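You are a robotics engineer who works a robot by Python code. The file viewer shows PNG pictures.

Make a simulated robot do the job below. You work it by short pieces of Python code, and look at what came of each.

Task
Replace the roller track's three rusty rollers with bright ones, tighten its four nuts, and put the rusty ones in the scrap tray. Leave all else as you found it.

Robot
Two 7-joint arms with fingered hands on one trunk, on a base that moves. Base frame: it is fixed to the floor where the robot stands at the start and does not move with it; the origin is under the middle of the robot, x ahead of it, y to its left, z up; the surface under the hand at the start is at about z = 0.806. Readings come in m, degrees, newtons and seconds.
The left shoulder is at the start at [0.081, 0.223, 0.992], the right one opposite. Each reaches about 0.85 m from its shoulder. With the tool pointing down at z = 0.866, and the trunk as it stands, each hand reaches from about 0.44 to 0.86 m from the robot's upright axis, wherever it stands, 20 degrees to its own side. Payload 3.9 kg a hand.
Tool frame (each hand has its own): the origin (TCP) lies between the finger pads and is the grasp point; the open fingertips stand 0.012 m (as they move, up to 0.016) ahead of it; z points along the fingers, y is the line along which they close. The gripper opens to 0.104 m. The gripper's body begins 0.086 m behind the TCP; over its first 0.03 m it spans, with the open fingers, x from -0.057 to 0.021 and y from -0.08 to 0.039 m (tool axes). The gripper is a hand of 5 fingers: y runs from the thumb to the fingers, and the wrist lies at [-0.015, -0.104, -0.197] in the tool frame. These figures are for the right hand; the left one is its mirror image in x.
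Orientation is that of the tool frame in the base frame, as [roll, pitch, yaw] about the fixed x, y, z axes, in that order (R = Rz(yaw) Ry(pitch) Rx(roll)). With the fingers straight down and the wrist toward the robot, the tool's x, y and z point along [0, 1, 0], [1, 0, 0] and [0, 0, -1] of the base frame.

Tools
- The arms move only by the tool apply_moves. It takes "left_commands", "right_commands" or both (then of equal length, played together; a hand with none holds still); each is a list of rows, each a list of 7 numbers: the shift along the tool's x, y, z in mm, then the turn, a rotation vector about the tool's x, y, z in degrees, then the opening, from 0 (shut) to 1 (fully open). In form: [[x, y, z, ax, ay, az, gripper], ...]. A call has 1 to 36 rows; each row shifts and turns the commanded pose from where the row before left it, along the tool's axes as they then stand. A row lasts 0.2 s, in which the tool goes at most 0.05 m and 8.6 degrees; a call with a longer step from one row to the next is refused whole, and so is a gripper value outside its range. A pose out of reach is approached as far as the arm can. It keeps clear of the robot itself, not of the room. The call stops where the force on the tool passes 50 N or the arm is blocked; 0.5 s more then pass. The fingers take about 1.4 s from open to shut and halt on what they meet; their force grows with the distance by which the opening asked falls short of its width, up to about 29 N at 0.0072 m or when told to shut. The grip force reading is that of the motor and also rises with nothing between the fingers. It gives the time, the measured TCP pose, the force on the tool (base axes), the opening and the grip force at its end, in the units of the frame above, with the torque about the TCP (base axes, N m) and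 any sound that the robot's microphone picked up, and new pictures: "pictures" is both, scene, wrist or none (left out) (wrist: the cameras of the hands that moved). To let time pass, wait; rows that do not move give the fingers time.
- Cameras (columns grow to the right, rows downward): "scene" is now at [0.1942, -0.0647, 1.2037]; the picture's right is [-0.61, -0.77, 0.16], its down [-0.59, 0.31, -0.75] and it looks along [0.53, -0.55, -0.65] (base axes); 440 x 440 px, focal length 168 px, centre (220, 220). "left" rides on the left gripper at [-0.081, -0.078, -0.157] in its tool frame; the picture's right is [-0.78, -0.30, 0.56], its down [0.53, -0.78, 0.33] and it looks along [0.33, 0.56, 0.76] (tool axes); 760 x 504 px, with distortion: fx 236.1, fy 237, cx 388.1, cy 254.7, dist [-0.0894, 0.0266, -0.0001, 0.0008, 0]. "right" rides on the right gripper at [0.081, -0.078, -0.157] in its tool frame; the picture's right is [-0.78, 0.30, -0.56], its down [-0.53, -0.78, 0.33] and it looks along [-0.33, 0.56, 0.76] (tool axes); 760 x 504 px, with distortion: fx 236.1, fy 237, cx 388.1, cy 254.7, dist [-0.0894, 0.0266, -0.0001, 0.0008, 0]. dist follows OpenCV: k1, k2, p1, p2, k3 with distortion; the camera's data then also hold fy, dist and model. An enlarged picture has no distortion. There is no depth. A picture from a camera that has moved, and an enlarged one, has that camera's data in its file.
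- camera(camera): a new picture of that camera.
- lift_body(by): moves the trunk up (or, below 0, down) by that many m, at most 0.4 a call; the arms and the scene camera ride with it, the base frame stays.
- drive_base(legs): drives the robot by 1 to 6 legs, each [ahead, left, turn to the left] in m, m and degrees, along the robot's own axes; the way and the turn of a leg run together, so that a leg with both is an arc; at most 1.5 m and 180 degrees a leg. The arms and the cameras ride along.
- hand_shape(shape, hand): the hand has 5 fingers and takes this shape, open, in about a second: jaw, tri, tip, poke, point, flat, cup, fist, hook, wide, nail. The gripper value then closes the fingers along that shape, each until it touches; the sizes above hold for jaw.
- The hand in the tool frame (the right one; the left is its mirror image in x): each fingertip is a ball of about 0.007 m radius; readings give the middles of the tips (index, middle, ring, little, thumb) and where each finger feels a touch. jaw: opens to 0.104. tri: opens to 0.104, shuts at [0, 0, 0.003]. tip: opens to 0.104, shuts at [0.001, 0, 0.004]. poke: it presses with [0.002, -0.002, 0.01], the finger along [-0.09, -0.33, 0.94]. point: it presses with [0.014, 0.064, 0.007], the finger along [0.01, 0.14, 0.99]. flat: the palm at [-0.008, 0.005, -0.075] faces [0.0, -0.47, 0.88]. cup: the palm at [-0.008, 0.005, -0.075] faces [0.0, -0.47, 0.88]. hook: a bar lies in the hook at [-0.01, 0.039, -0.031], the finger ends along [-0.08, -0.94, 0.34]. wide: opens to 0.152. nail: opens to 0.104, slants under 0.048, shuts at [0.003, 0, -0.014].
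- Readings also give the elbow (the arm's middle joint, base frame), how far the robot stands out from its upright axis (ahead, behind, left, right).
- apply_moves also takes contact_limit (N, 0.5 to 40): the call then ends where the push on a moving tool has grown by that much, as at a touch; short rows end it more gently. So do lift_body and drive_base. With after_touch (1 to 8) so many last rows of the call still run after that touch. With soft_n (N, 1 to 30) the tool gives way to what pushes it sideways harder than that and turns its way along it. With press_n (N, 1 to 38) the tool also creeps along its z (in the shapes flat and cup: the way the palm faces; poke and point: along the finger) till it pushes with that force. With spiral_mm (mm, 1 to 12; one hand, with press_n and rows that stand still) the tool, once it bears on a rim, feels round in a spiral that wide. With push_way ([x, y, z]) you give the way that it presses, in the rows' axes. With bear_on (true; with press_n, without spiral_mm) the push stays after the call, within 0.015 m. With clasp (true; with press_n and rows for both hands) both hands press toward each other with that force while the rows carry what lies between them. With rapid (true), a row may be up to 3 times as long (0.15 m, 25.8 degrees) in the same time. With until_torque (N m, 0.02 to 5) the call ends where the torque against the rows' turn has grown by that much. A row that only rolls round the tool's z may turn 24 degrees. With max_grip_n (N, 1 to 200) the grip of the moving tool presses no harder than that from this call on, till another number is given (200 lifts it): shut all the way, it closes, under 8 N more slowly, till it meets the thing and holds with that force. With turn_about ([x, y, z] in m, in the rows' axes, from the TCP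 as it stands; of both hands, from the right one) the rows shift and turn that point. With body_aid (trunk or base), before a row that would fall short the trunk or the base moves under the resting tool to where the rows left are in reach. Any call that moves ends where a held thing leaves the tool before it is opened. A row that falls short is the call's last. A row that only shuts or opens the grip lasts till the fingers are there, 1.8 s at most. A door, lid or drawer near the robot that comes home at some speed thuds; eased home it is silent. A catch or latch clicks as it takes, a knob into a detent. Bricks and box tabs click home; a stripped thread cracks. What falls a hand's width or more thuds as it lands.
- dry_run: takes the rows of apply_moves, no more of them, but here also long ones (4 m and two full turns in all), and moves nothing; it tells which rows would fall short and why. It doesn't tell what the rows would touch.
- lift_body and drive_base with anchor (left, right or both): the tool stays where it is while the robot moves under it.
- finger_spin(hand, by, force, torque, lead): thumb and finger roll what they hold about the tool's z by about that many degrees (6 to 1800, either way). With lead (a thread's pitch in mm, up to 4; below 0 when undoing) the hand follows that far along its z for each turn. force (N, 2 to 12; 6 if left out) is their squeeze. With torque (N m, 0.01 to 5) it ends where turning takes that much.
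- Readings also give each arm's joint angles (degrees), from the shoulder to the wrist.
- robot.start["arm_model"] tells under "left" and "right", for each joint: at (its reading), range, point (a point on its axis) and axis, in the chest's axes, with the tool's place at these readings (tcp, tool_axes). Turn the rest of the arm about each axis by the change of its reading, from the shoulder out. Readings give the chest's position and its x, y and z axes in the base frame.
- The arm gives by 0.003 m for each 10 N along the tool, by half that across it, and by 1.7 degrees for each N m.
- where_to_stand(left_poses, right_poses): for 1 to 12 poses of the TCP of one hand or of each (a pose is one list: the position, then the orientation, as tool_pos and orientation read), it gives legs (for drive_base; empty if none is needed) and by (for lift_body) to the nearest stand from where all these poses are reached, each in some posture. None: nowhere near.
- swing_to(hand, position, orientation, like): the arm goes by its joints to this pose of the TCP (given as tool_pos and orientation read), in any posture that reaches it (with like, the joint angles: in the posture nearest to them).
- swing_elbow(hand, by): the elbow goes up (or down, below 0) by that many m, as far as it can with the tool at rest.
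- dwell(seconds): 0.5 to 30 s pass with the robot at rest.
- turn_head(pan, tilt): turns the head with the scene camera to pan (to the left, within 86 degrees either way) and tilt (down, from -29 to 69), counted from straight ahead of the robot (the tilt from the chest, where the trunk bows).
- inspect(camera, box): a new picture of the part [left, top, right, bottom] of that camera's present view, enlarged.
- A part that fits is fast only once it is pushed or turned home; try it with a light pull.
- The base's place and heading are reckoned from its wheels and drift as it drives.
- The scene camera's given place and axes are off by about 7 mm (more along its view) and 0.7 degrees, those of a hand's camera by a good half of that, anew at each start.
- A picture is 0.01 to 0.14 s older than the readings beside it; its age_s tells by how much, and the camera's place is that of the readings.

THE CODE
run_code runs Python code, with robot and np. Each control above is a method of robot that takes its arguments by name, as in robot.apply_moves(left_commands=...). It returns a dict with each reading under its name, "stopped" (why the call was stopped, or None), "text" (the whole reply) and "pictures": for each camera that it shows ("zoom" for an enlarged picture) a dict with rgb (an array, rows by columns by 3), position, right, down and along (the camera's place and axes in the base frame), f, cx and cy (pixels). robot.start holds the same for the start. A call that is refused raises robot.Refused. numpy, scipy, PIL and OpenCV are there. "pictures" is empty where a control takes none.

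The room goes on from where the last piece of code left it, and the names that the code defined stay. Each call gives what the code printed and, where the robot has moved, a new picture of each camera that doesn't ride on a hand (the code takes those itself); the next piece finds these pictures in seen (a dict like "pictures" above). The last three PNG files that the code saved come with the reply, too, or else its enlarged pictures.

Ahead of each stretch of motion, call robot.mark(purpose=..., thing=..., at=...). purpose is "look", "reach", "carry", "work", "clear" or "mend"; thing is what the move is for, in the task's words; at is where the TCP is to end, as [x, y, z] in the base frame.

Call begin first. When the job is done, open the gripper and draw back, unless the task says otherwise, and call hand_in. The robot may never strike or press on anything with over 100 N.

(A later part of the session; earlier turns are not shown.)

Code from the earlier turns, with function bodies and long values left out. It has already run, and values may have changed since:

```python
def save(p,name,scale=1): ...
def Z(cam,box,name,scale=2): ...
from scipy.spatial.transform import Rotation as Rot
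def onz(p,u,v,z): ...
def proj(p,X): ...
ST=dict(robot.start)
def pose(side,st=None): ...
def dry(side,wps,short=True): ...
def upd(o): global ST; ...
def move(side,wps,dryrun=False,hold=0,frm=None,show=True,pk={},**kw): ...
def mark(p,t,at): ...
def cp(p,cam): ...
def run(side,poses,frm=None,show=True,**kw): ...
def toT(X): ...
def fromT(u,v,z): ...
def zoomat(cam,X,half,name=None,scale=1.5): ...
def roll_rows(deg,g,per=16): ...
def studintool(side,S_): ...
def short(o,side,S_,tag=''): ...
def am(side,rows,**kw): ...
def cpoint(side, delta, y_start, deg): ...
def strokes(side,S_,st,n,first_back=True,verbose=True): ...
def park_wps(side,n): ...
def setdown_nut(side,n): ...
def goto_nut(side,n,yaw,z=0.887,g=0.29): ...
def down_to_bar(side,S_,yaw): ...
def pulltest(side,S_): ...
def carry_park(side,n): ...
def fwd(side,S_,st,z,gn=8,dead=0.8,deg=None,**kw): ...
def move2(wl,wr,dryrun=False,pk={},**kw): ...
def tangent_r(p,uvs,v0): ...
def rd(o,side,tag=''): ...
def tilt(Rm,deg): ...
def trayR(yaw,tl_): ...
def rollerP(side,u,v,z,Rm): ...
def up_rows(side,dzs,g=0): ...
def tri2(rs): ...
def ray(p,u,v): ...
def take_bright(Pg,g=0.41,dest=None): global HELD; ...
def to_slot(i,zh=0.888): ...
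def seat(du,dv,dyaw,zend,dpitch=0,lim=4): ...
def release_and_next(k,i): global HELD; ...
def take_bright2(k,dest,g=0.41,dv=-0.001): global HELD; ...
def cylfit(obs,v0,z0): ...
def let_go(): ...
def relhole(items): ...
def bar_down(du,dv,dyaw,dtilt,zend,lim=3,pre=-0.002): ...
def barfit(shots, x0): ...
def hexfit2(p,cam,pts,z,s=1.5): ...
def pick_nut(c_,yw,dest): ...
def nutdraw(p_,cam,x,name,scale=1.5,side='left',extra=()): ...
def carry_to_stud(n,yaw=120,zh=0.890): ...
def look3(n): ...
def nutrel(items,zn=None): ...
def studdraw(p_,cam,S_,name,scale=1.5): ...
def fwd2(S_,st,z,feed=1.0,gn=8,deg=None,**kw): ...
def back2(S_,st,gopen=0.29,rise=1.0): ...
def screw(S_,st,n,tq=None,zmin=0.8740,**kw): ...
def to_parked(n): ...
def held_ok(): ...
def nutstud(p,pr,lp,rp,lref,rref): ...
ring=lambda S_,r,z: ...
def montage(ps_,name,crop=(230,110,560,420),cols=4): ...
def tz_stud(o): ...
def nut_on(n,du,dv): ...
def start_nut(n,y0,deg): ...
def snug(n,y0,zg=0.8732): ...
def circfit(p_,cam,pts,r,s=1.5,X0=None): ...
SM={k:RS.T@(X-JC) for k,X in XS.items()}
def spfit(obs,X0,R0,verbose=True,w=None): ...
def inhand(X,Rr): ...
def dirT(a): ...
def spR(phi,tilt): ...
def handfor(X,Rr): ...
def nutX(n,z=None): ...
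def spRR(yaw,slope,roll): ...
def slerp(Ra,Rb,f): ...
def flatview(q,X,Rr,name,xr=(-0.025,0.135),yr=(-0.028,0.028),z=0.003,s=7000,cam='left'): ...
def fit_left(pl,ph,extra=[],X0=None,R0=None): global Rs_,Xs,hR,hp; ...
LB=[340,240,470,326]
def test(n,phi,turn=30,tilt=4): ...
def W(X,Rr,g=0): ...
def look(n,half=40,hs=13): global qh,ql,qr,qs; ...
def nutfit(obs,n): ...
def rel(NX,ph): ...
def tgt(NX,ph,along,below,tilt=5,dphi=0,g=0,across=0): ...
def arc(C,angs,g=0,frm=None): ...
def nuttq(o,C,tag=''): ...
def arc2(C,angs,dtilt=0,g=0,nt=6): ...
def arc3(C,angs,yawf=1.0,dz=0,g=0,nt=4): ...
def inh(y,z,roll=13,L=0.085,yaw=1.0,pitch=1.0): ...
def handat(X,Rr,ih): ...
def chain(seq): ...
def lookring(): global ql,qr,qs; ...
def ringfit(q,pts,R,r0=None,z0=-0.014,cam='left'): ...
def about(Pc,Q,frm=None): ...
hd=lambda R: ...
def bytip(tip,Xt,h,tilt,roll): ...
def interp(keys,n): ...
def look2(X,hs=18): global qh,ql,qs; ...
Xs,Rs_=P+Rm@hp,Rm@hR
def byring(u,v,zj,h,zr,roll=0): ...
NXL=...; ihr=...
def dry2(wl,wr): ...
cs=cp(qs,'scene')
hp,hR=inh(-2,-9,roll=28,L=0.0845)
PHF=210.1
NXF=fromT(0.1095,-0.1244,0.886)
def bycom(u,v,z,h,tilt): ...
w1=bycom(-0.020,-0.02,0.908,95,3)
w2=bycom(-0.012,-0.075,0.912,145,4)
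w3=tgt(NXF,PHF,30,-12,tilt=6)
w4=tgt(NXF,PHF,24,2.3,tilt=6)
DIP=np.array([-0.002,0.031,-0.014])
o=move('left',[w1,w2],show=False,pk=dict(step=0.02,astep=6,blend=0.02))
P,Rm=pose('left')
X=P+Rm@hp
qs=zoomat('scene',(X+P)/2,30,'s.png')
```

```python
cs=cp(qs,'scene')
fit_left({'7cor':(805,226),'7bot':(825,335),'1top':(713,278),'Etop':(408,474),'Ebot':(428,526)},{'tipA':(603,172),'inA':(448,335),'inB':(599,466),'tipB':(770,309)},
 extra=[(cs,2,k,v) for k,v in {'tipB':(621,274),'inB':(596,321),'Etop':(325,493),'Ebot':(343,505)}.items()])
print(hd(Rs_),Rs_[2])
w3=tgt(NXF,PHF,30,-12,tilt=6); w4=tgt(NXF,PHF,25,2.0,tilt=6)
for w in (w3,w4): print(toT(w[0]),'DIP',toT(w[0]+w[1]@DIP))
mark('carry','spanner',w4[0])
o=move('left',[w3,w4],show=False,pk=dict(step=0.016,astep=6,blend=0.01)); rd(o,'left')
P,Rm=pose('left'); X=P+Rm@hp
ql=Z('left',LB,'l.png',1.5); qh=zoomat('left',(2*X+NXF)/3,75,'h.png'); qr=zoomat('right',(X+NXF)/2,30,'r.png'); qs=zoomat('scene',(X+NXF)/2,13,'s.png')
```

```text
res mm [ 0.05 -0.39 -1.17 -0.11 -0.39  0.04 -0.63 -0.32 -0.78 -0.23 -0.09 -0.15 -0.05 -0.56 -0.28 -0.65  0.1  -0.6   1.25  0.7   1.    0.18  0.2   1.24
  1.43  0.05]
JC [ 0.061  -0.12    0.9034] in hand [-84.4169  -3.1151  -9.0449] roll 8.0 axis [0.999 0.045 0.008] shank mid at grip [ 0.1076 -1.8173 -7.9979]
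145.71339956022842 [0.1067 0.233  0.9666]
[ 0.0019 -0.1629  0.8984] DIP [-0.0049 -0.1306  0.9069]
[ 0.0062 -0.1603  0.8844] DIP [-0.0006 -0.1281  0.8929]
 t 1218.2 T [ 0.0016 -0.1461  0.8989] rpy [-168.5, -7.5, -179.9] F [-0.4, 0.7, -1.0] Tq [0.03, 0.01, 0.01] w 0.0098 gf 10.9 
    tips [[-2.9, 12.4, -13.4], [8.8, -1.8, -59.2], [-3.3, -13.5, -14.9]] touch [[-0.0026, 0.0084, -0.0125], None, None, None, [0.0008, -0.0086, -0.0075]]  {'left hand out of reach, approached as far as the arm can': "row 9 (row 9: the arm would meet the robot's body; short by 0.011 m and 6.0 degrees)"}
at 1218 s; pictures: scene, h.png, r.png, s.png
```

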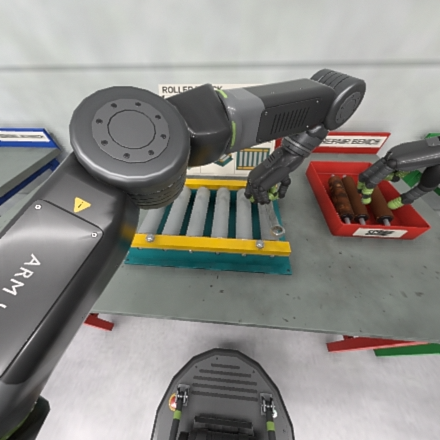

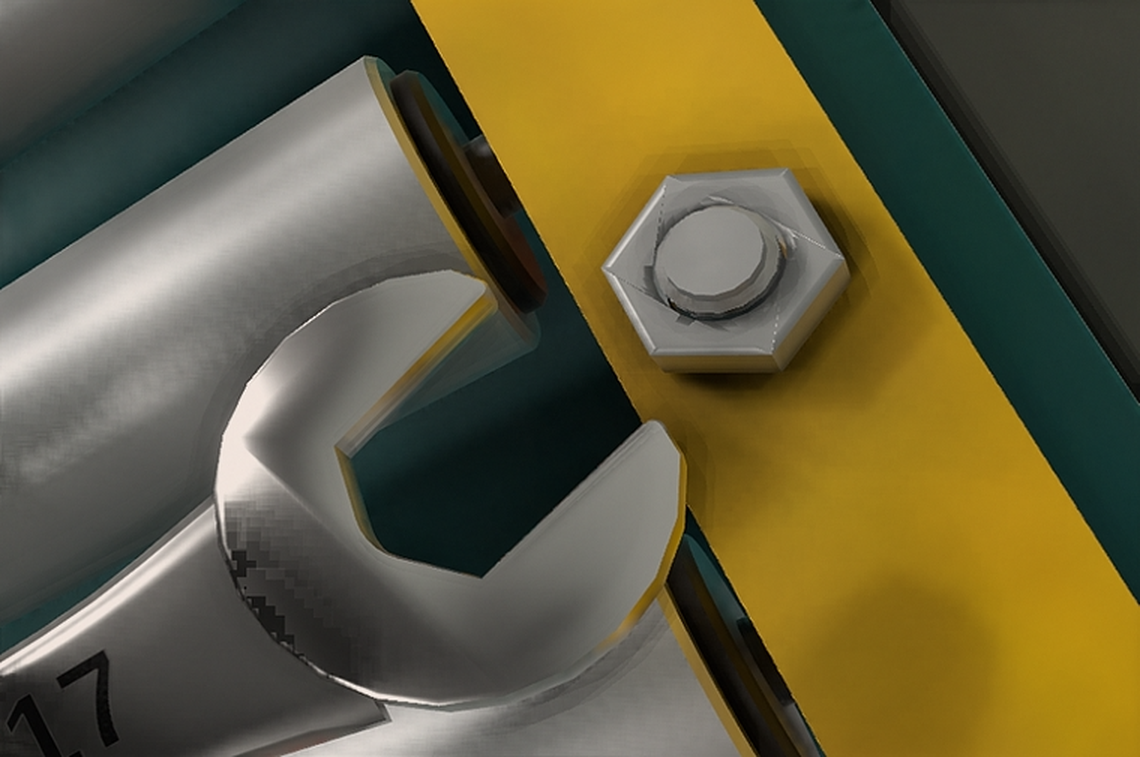

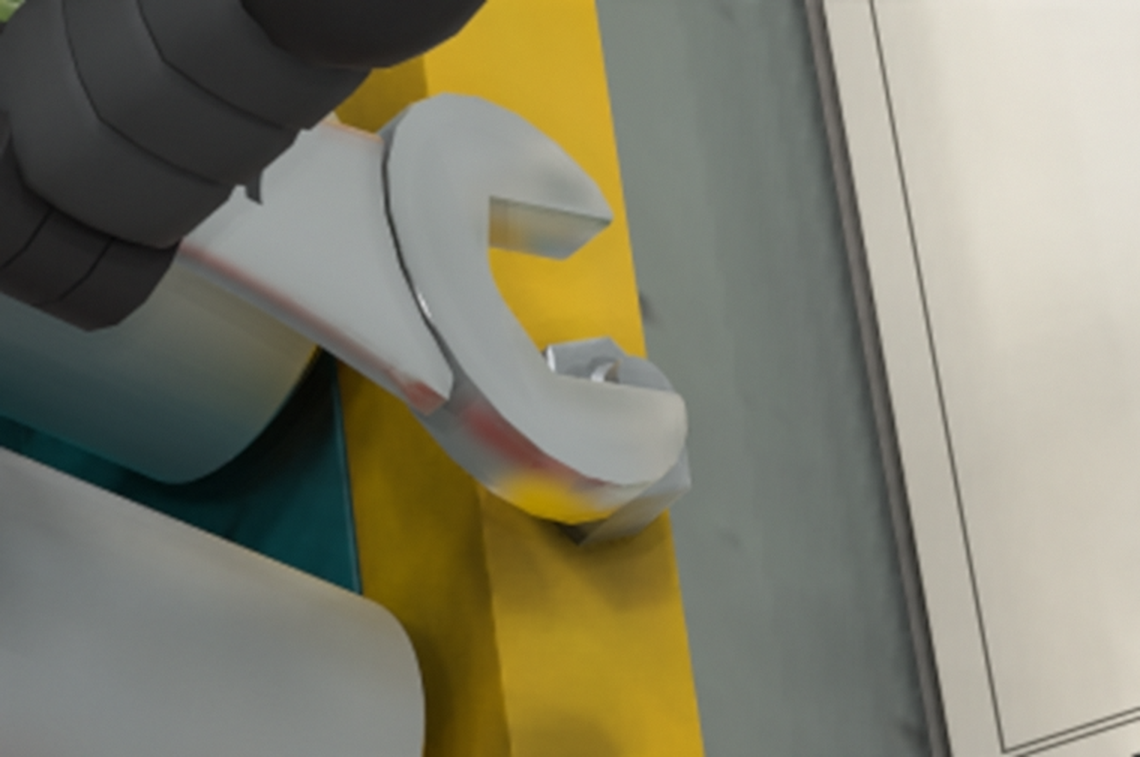

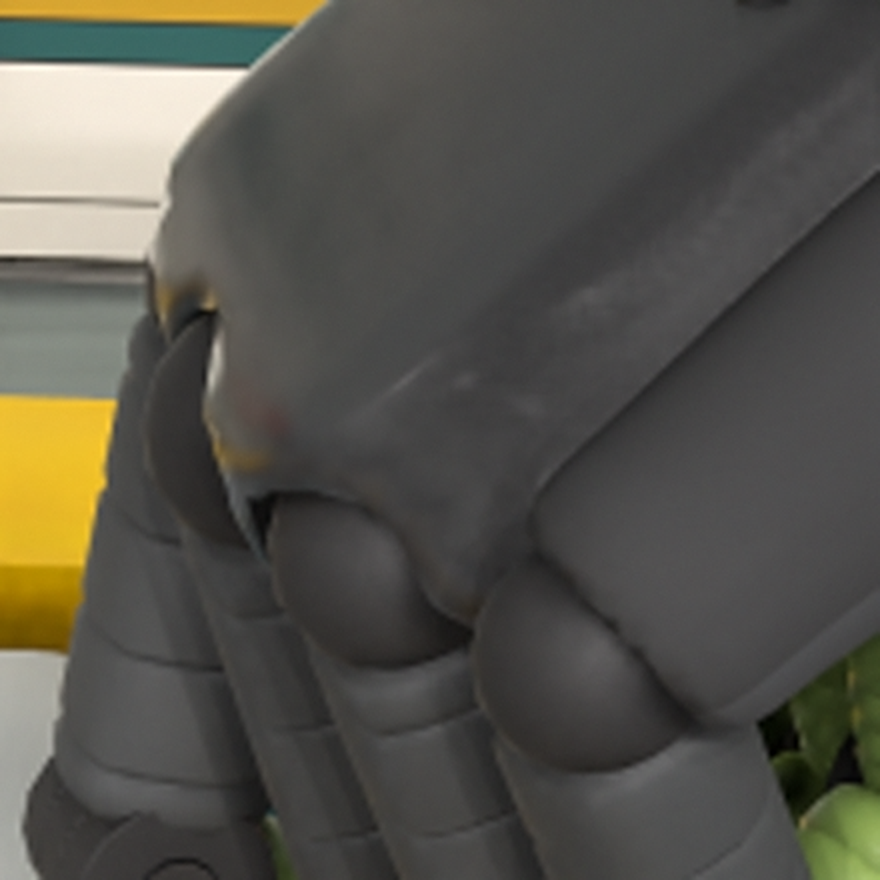

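```python
print(ST['left_joint angles'],toT(np.array(ST['left_elbow'])),ST['chest position'],ST['chest axes'],ST['trunk travel left (down, up)'])
def pl(w): return [float(x) for x in np.r_[w[0],Rot.from_matrix(w[1]).as_euler('xyz',degrees=True)]]
A=[w4,tgt(NXF,PHF,0,2.3,tilt=6),tgt(NXF,PHF-40,0,2.3,tilt=5)]
B=[handat(NXF-[0,0,0.005],spR(PHF-a,2.5),ihr) for a in (40,95)]
B0=[handat(NXF-[0,0,0.005],spR(PHF-a,1),ihr) for a in (0,20)]
D=[handat(NXL+dirT(208.5)*0.023-[0,0,0.005],spR(208.5,5),ihr)]+[handat(NXL-[0,0,0.005],spR(208.5-a,4),ihr) for a in (0,50,95)]
print(dry('left',[w[:2] for w in A]))
for nm,S in (('A',A),('A+B+D',A+B+D),('all',A+B0+B+D)):
    r=robot.where_to_stand(left_poses=[pl(w) for w in S]); print(nm,r['text'])
for dv in (0.03,0.06,0.1,0.14):
    pass
print(robot.start['arm_model']['left'])
```

```text
[127.7, -17.9, -108.3, 43.6, 118.8, -115.5, 152.8] [-0.1567  0.0437  1.1059] [0.0012, -0.5704, 1.0004] [[0.9596, -0.1269, -0.2512], [0.1317, 0.9913, 0.0025], [0.2487, -0.0355, 0.9679]] [-0.126, 0.266]
left hand would fall short: row 1, 2, 3 (row 1: the arm would meet the robot's body; short by 0.02 m and 9.0 degrees; another posture of the arm reaches the last pose; with body_aid the robot looks for a place from which the rows are in reach)
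left fingertips at the last pose, as now bent (base frame): [[0.51, -0.653, 0.895], [0.5, -0.655, 0.944], [0.487, -0.648, 0.951], [0.476, -0.643, 0.958], [0.498, -0.675, 0.901]]
A legs: [[0.15, -0.075, 0.0]]
by: 0.0
A+B+D legs: [[0.075, -0.15, 0.0]]
by: 0.0
all legs: [[0.075, -0.15, 0.0]]
by: 0.0
{'at': [127.3, -1.69, -60.05, 77.57, 67.71, -115.22, 70.49], 'range': [[-66.0, 170.0], [-23.0, 147.0], [-147.0, 147.0], [2.0, 144.0], [-164.0, 164.0], [-115.0, 115.0], [-172.0, 172.0]], 'point': [[0.0388, 0.1558, 0.0001], [0.0389, 0.2253, -0.0001], [0.1169, 0.2225, 0.0595], [0.2926, 0.1986, 0.2063], [0.2955, 0.1194, 0.2654], [0.2656, -0.0556, 0.3692], [0.3086, -0.0557, 0.3349]], 'axis': [[-0.0006, -1.0, 0.0022], [-0.6069, 0.0021, 0.7948], [-0.7944, 0.0286, -0.6067], [0.5139, -0.5008, -0.6965], [0.1453, 0.851, -0.5047], [-0.5874, -0.3363, -0.7361], [-0.7822, 0.0024, 0.6231]], 'slides': [False, False, False, False, False, False, False], 'tcp': [0.416, -0.0712, 0.2043], 'tool_axes': [[0.0003, 1.0, -0.0035], [0.9683, 0.0006, 0.2497], [0.2497, -0.0035, -0.9683]]}
at 1218 s; pictures: scene
```

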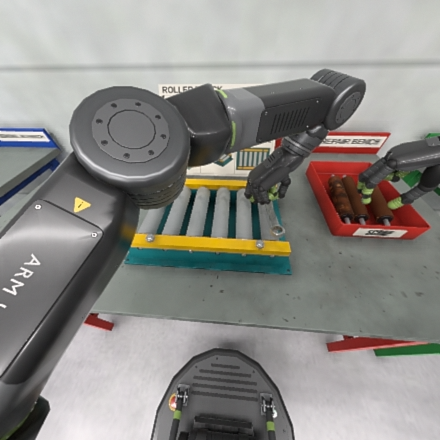

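```python
hb=np.radians(ST['robot x, y, heading'][2]); AH=np.array([np.cos(hb),np.sin(hb),0]); LF=np.array([-np.sin(hb),np.cos(hb),0])
P,Rm=pose('left')
seq=[(P,Rm)]+[w[:2] for w in A[:2]]+[w[:2] for w in B0]+[w[:2] for w in B]+[handat(fromT(0.1,0.0,0.881),spRR(140,4,0),ihr)]+[w[:2] for w in D]
for a,l in ((0,-0.08),(0,-0.12),(0,-0.16),(0,-0.2),(0.03,-0.12),(0.03,-0.16),(0.075,-0.15)):
    print(a,l,dry('left',[(p-AH*a-LF*l,r) for p,r in seq]).split('\nleft fingertips')[0][:170])
sc=cp(seen['scene'],'scene')
print('bench edge',toT(onz(sc,220,322,0.8)),toT(onz(sc,400,335,0.8)),'base front',[toT(onz(sc,220,348,z)) for z in (0.2,0.3,0.4)],'leg',toT(onz(sc,329,346,0.15)))
q=Z('scene',[140,260,440,440],'b.png',2)
```

```text
0 -0.08 every row is in reach
0 -0.12 every row is in reach
0 -0.16 every row is in reach
0 -0.2 every row is in reach
0.03 -0.12 every row is in reach
0.03 -0.16 every row is in reach
0.075 -0.15 every row is in reach
bench edge [-0.2499 -0.0464  0.8   ] [-0.2454 -0.3955  0.8   ] base front [array([-0.2611, -0.0348,  0.2   ]), array([-0.2663, -0.0373,  0.3   ]), array([-0.2715, -0.0398,  0.4   ])] leg [-0.2087 -0.5708  0.15  ]
at 1218 s; pictures: scene, b.png
```

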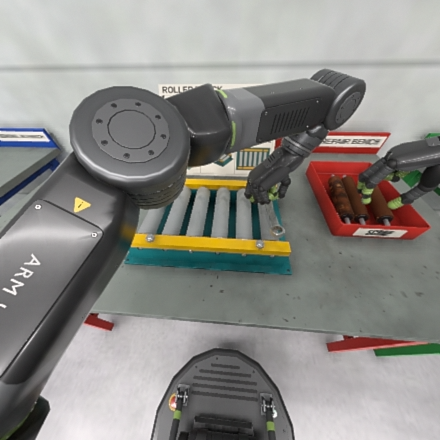

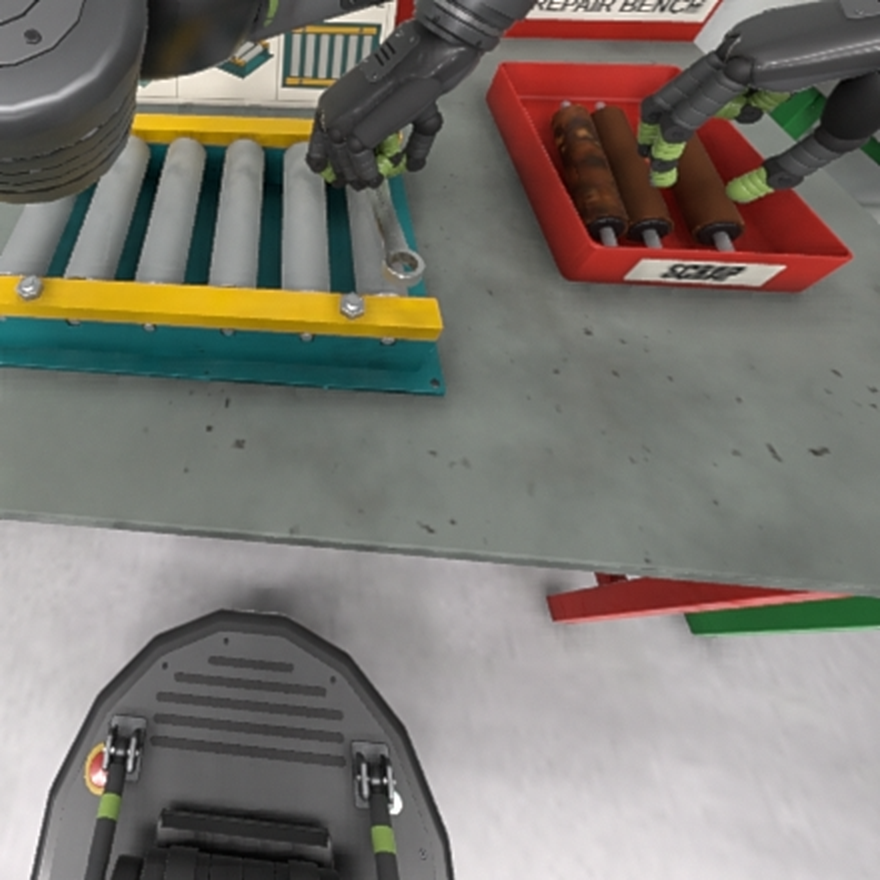

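```python
P,Rm=pose('left')
mark('carry','spanner',P)
o=upd(robot.drive_base(legs=[[0,-0.12,0]],anchor='left')); rd(o,'left'); print(o['robot x, y, heading'],o['left_joint angles'])
P,Rm=pose('left'); X=P+Rm@hp
ql=Z('left',LB,'l.png',1.5); qh=zoomat('left',(2*X+NXF)/3,75,'h.png'); qr=zoomat('right',(X+NXF)/2,24,'r.png')
```

```text
t 1221.4 T [ 0.0011 -0.1459  0.901 ] rpy [-168.4, -7.5, -179.9] F [0.3, 0.0, -1.3] Tq [0.0, 0.01, 0.05] w 0.0099 gf 11.1 
    tips [[-2.9, 12.4, -13.4], [8.8, -1.8, -59.2], [-0.8, -13.6, -15.1]] touch [[-0.0032, 0.0083, -0.0115], None, None, None, [-0.0017, -0.0088, -0.0076]]  {}
[-0.0592, -0.6785, -7.9] [132.3, 4.4, -110.6, 71.5, 118.8, -109.5, 155.6]
at 1221 s; pictures: scene, l.png, h.png, r.png
```

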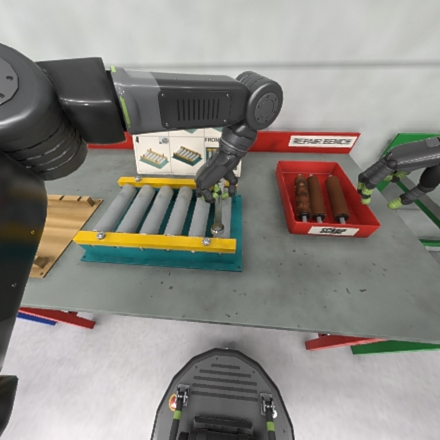

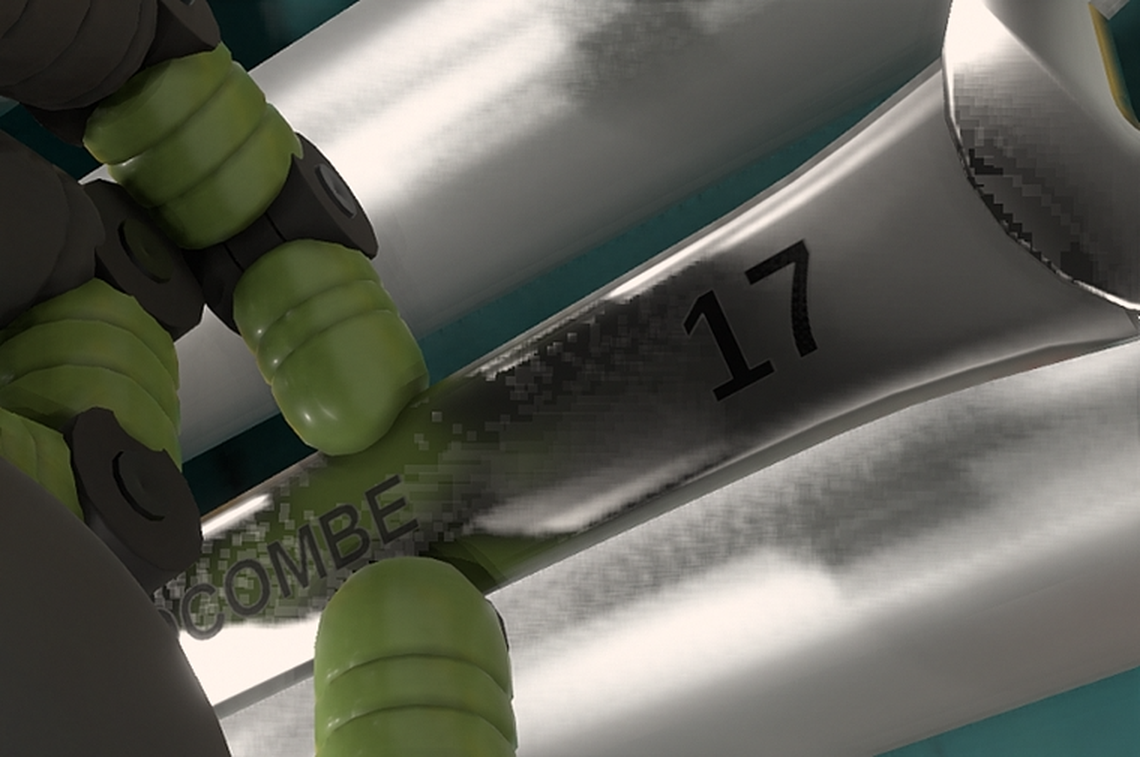

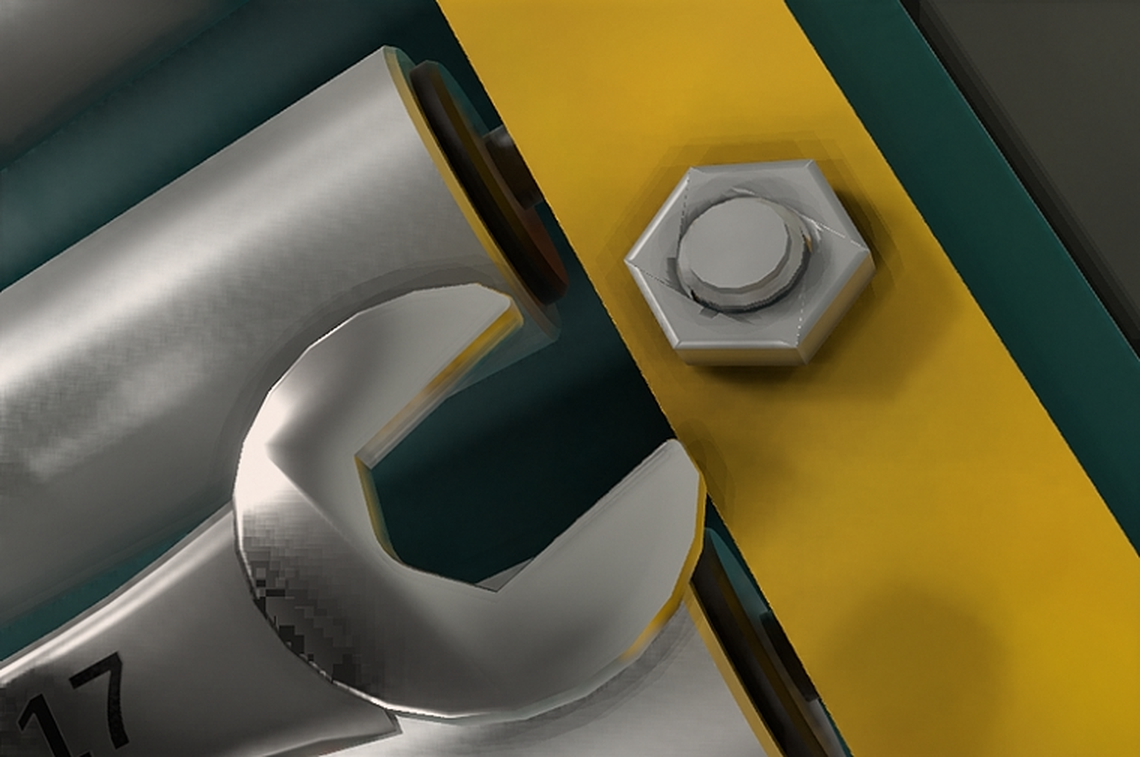

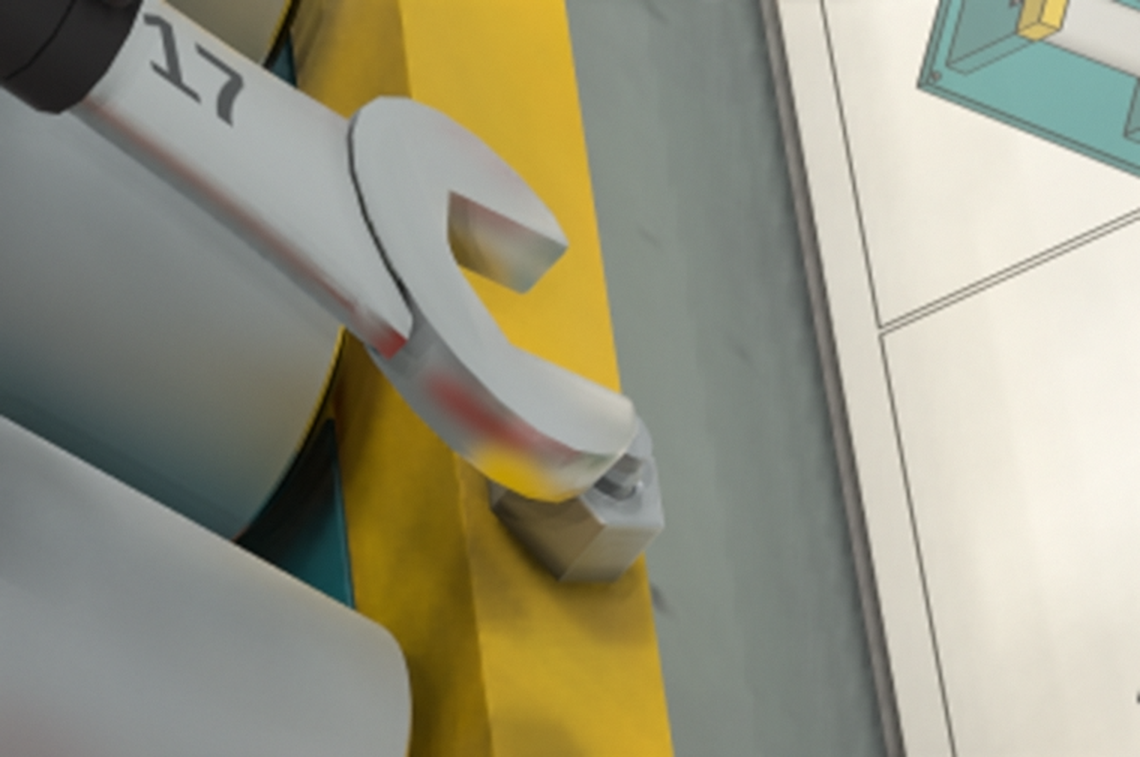

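```python
qs=zoomat('scene',P+Rm@(hp+hR@np.array([0.15,0,0])),24,'s.png')
```

```text
at 1221 s; pictures: s.png
```

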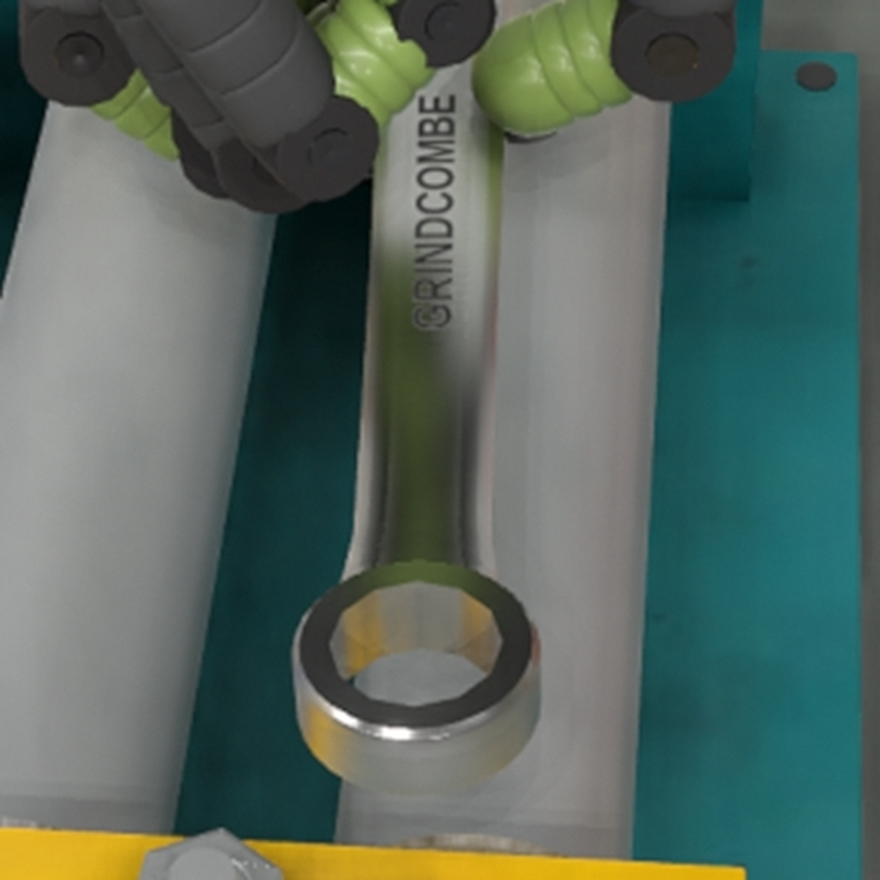

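```python
cs=cp(qs,'scene'); cr=cp(qr,'right'); ch=cp(qh,'left')
L6=[(811,160),(690,167),(626,261),(679,346),(801,348),(871,252)]
nutfit([(ch,1.5,L6)],'FR')
NXF,anF=nutfit([(ch,1.5,L6),(cr,1.5,[None,None,None,None,(604,524),(663,527)])],'FR')
fit_left({'7cor':(804,240),'7bot':(818,350),'1top':(712,290),'Etop':(401,476),'Ebot':(419,529)},{'tipA':(513,302),'inA':(356,456),'inB':(496,590),'tipB':(670,440)},
 extra=[(cs,2,k,v) for k,v in {'ring':(416,643),'Etop':(419,95),'Ebot':(454,95),'G':(432,316)}.items()]+[(cr,1.5,k,v) for k,v in {'tipA':(567,245),'inA':(450,192),'inB':(512,345),'tipB':(630,401)}.items()])
rel(NXF,anF+180)
```

```text
nut [ 0.1115 -0.1269  0.886 ] ang 30.6 mod 30.6 r 9.65 rms 0.16
nut [ 0.1111 -0.1263  0.8854] ang 29.2 mod 29.2 r 9.27 rms 1.0
res mm [-0.69 -0.65 -1.58 -0.42 -1.19 -0.39 -1.04 -1.04 -1.06 -0.99 -1.19 -0.57 -1.17 -0.67 -0.89 -0.52 -0.65 -0.37  0.53  1.04  0.85  0.43  1.    0.07
  0.81 -0.27  0.95  1.82  0.79  1.29  0.77  1.57  1.05  1.89]
JC [ 0.0838 -0.1375  0.8991] in hand [-82.5616  -4.7062  -8.196 ] roll 10.8 axis [0.997 0.08  0.007] shank mid at grip [ 0.1923 -0.5605 -7.1493]
jaw ang 198.9 tilt 6.3 roll -0.3 | JC from nut: along 29.3 across -3.6 below nut top -13.7
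at 1221 s; pictures: none, as the robot has not moved
```

```python
NXF=fromT(0.1112,-0.1266,0.886); PHF=210.3
w3=tgt(NXF,PHF,27,-6,tilt=6); w4=tgt(NXF,PHF,24,1.8,tilt=6)
print(dry('left',[w3[:2],w4[:2],tgt(NXF,PHF,0,1.8,tilt=6)[:2]]).split('\n')[0],'DIP',toT(w4[0]+w4[1]@DIP))
mark('carry','spanner',w4[0])
o=move('left',[w3,w4],show=False,pk=dict(step=0.008,astep=4,blend=0.006)); rd(o,'left'); print(toT(w4[0]))
P,Rm=pose('left'); X=P+Rm@hp
ql=Z('left',LB,'l.png',1.5); qh=zoomat('left',(2*X+NXF)/3,75,'h.png'); qr=zoomat('right',(X+NXF)/2,20,'r.png'); qs=zoomat('scene',P+Rm@(hp+hR@np.array([0.15,0,0])),24,'s.png'); save(ql,'l.png',1.5); save(qh,'h.png',1.5); save(qr,'r.png',1.5)
```

```text
every row is in reach DIP [ 0.0029 -0.131   0.8926]
 t 1223.0 T [ 0.0098 -0.1624  0.8847] rpy [-168.2, -7.2, -168.8] F [1.1, 0.2, -1.3] Tq [0.01, -0.01, -0.04] w 0.0099 gf 10.7 
    tips [[-2.9, 12.4, -13.4], [8.8, -1.8, -59.2], [-2.5, -14.0, -14.6]] touch [[-0.0033, 0.0083, -0.0118], None, None, None, [-0.0008, -0.0083, -0.0082]]  {}
[ 0.0111 -0.1633  0.8855]
at 1223 s; pictures: scene, l.png, h.png, r.png
```

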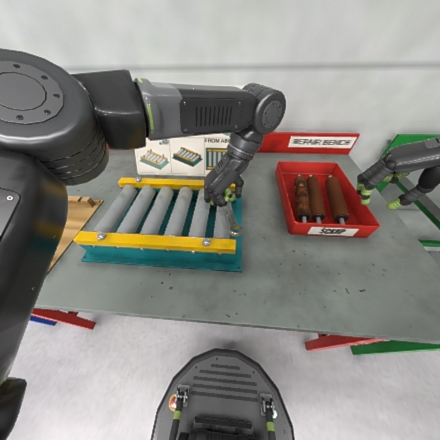

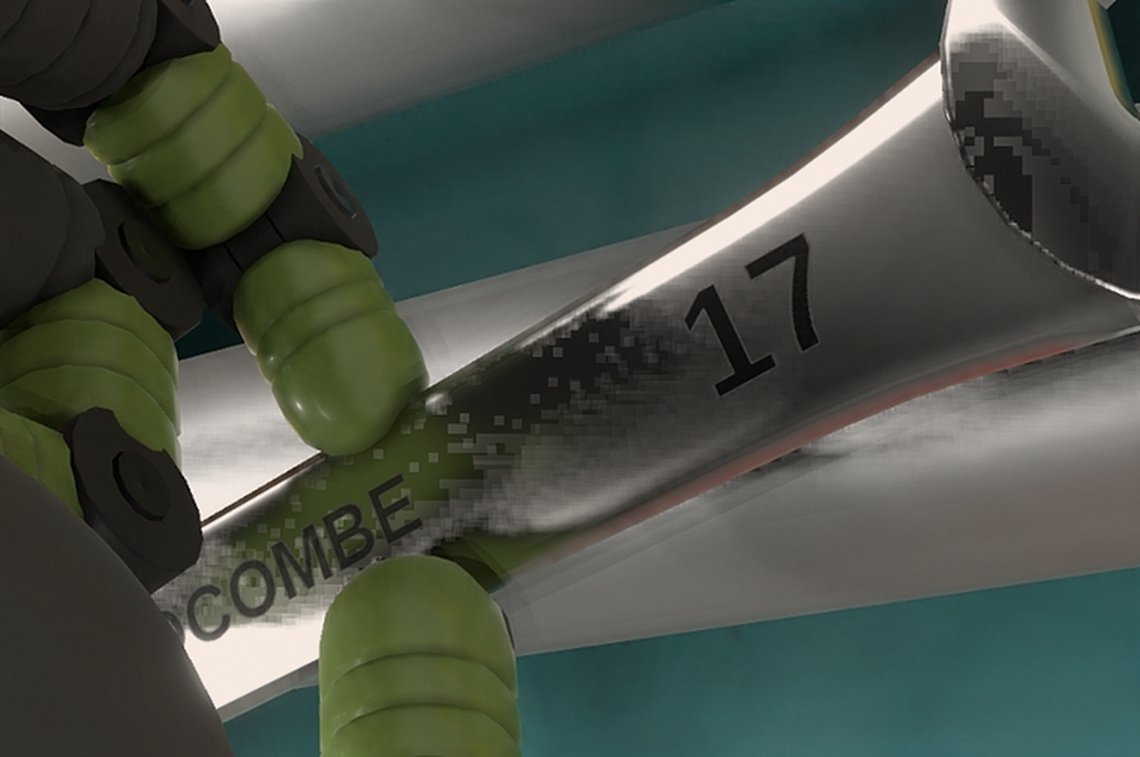

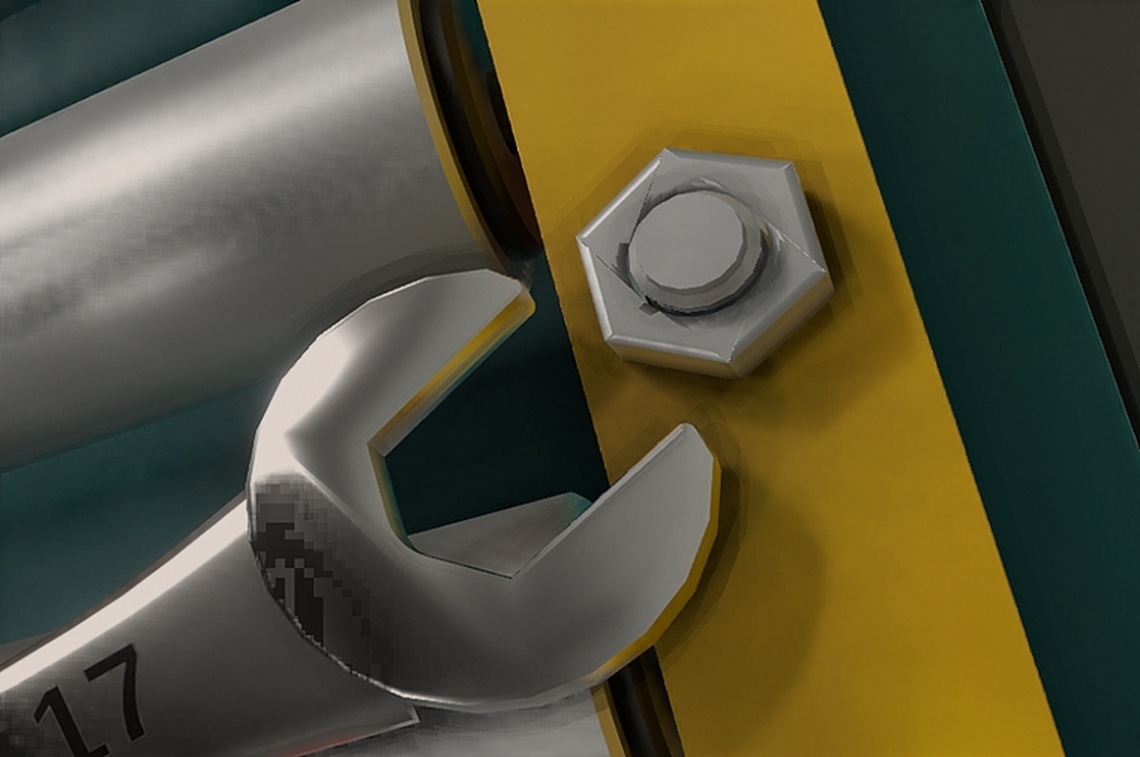

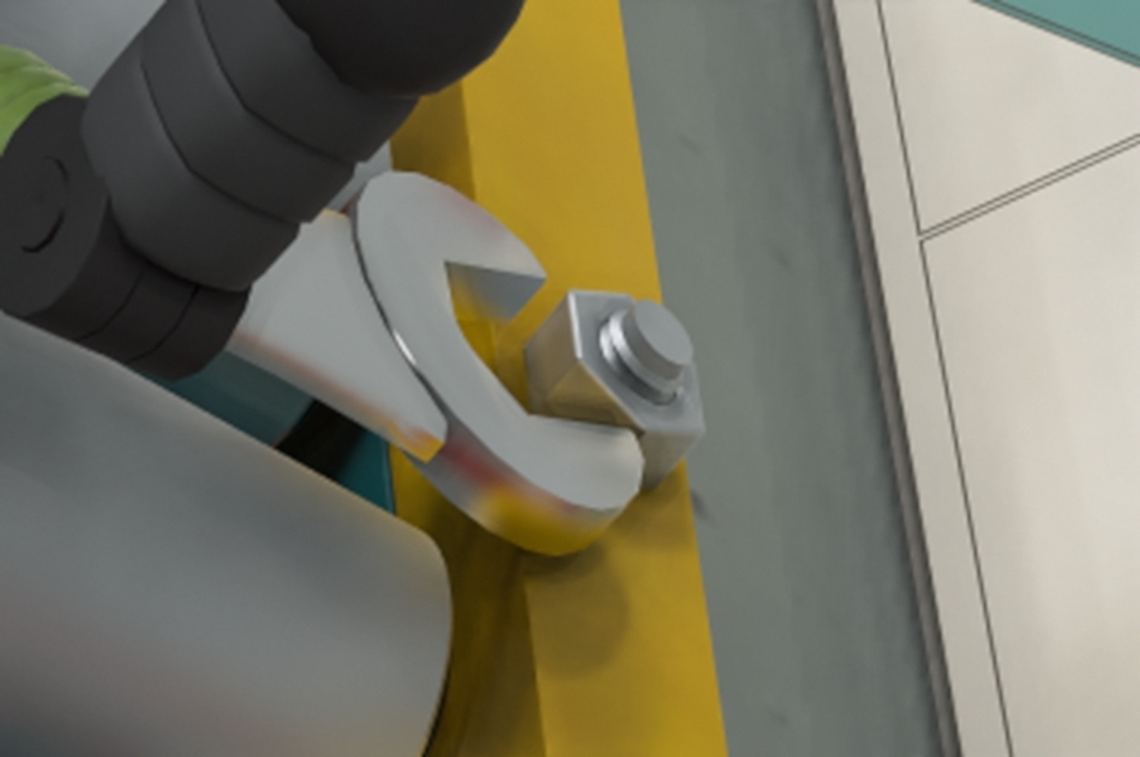

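```python
cs=cp(qs,'scene'); cr=cp(qr,'right'); ch=cp(qh,'left')
L6=[(792,162),(666,149),(578,238),(609,338),(732,362),(829,276)]
R6=[None,(628,294),(569,291),(579,360),(644,432),(704,427)]
nutfit([(ch,1.5,L6)],'FR')
NXF,anF=nutfit([(ch,1.5,L6),(cr,1.5,R6)],'FR')
fit_left({'7cor':(805,233),'7bot':(821,343),'1top':(713,285),'Etop':(403,475),'Ebot':(423,527)},{'tipA':(522,290),'inA':(368,444),'inB':(512,577),'tipB':(685,424)},
 extra=[(cr,1.5,k,v) for k,v in {'tipA':(546,279),'inA':(446,262),'inB':(531,414),'tipB':(633,430)}.items()])
rel(NXF,anF+180)
for k in ('tipA','inA','inB','tipB'): print(k,toT(Xs+Rs_@SM[k]))
print(proj(cs,Xs+Rs_@SM['ring'])*2); save(qs,'s.png',2)
```

```text
nut [ 0.1108 -0.1279  0.886 ] ang 30.0 mod 30.0 r 9.66 rms 0.15
nut [ 0.1099 -0.1269  0.8859] ang 29.1 mod 29.1 r 9.78 rms 1.23
res mm [-0.41 -0.11 -1.25  0.11 -0.68  0.24  0.34  0.02  0.2   0.08 -1.35 -1.13 -1.21 -0.63 -0.98 -0.76 -0.95 -1.    0.75  1.01  0.27  1.57  0.75  1.59
  1.26  1.31]
JC [ 0.0897 -0.1401  0.8855] in hand [-81.9778  -6.9816  -9.9767] roll 9.9 axis [0.997 0.063 0.05 ] shank mid at grip [ 0.1334 -4.275  -5.409 ]
jaw ang 211.4 tilt 4.1 roll 1.2 | JC from nut: along 24.1 across 1.6 below nut top 0.4
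tipA [ 0.0964 -0.125   0.8876]
inA [ 0.0807 -0.1351  0.8891]
inB [ 0.0901 -0.15    0.8892]
tipB [ 0.106  -0.1408  0.888 ]
[[583.4002 635.119 ]]
at 1223 s; pictures: s.png
```

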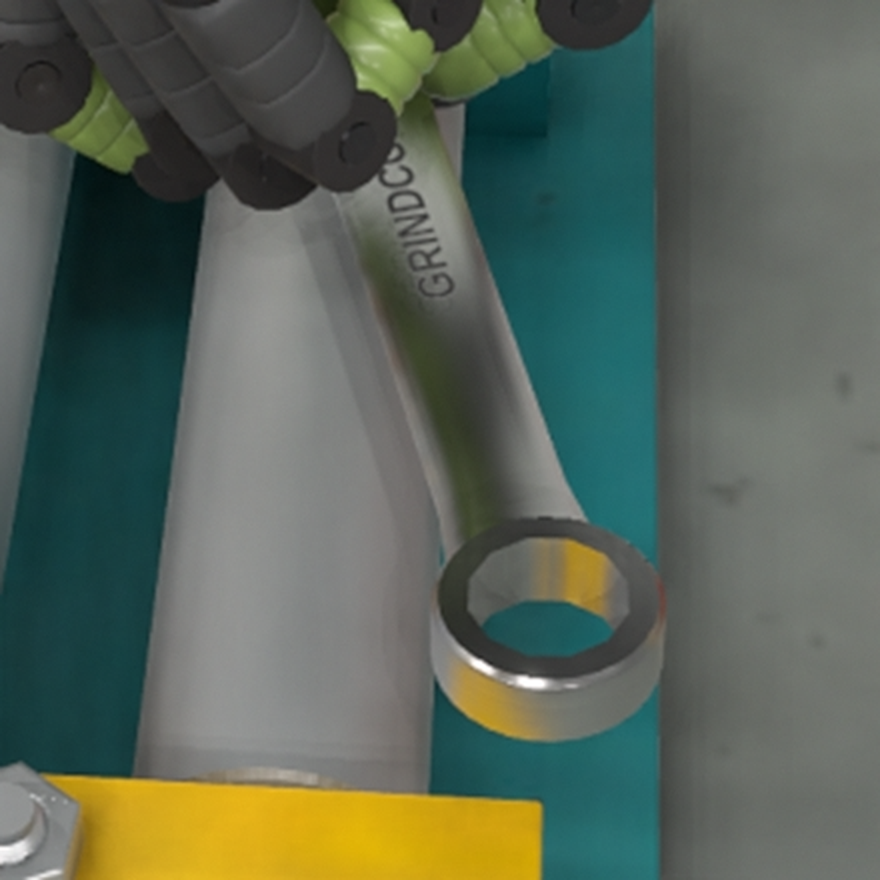

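```python
fit_left({'7cor':(805,233),'7bot':(821,343),'1top':(713,285),'Etop':(403,475),'Ebot':(423,527)},{'tipA':(522,290),'inA':(368,444),'inB':(512,577),'tipB':(685,424)},
 extra=[(cr,1.5,k,v) for k,v in {'tipA':(546,279),'inA':(446,262),'inB':(531,414),'tipB':(633,430)}.items()]+[(cs,2,'ring',(548,597)),(cs,2,'G',(436,284))])
rel(NXF,anF+180)
P,Rm=pose('left')
poses=[(P-dirT(210)*a/1000-dirT(300)*c/1000-[0,0,z/1000],Rm,0) for a,c,z in [(1,0.5,0.9),(3,1.0,1.8),(6,1.1,2.1),(9,1.1,2.1),(12,1,2.1),(15,1,2.1),(18,1,2.1),(21,1,2.1),(23,1,2.1),(24.5,1,2.1),(26,1,2.1)]]
mark('work','far-right nut',poses[-1][0])
o=run('left',poses,show=False,contact_limit=3.5); rd(o,'left'); print(toT(poses[-1][0]))
P,Rm=pose('left'); X=P+Rm@hp
ql=Z('left',LB,'l.png',1.5); qh=zoomat('left',(2*X+NXF)/3,75,'h.png'); qr=zoomat('right',(X+NXF)/2,20,'r.png')
```

```text
res mm [-0.71 -0.78 -1.72 -0.52 -1.18 -0.56 -1.04 -1.22 -1.24 -1.08 -0.6  -1.05 -0.85 -0.89 -0.8  -0.76 -0.43 -0.65  0.95  1.8   0.72  1.6   0.91  1.68
  1.16  2.15  1.41  1.3   1.5  -0.  ]
JC [ 0.0899 -0.1401  0.8855] in hand [-82.1734  -7.1125  -9.9009] roll 9.8 axis [0.997 0.073 0.018] shank mid at grip [ 0.1731 -3.5194 -7.9627]
jaw ang 210.5 tilt 5.8 roll 0.9 | JC from nut: along 24.0 across 1.8 below nut top 0.4
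 t 1226.0 T [ 0.0294 -0.1494  0.882 ] rpy [-168.2, -7.2, -168.8] F [-2.7, -0.7, 0.4] Tq [0.01, -0.01, 0.03] w 0.0099 gf 10.9 
    tips [[-4.5, 11.8, -12.5], [8.8, -1.8, -59.2], [-2.5, -14.0, -14.6]] touch [[-0.0033, 0.0079, -0.0124], None, None, None, [-0.0019, -0.0093, -0.008]] stopped in row 11 (left hand): the force on the tool changed by as much as was asked; the  {}
[ 0.0319 -0.1485  0.8826]
at 1226 s; pictures: scene, l.png, h.png, r.png
```

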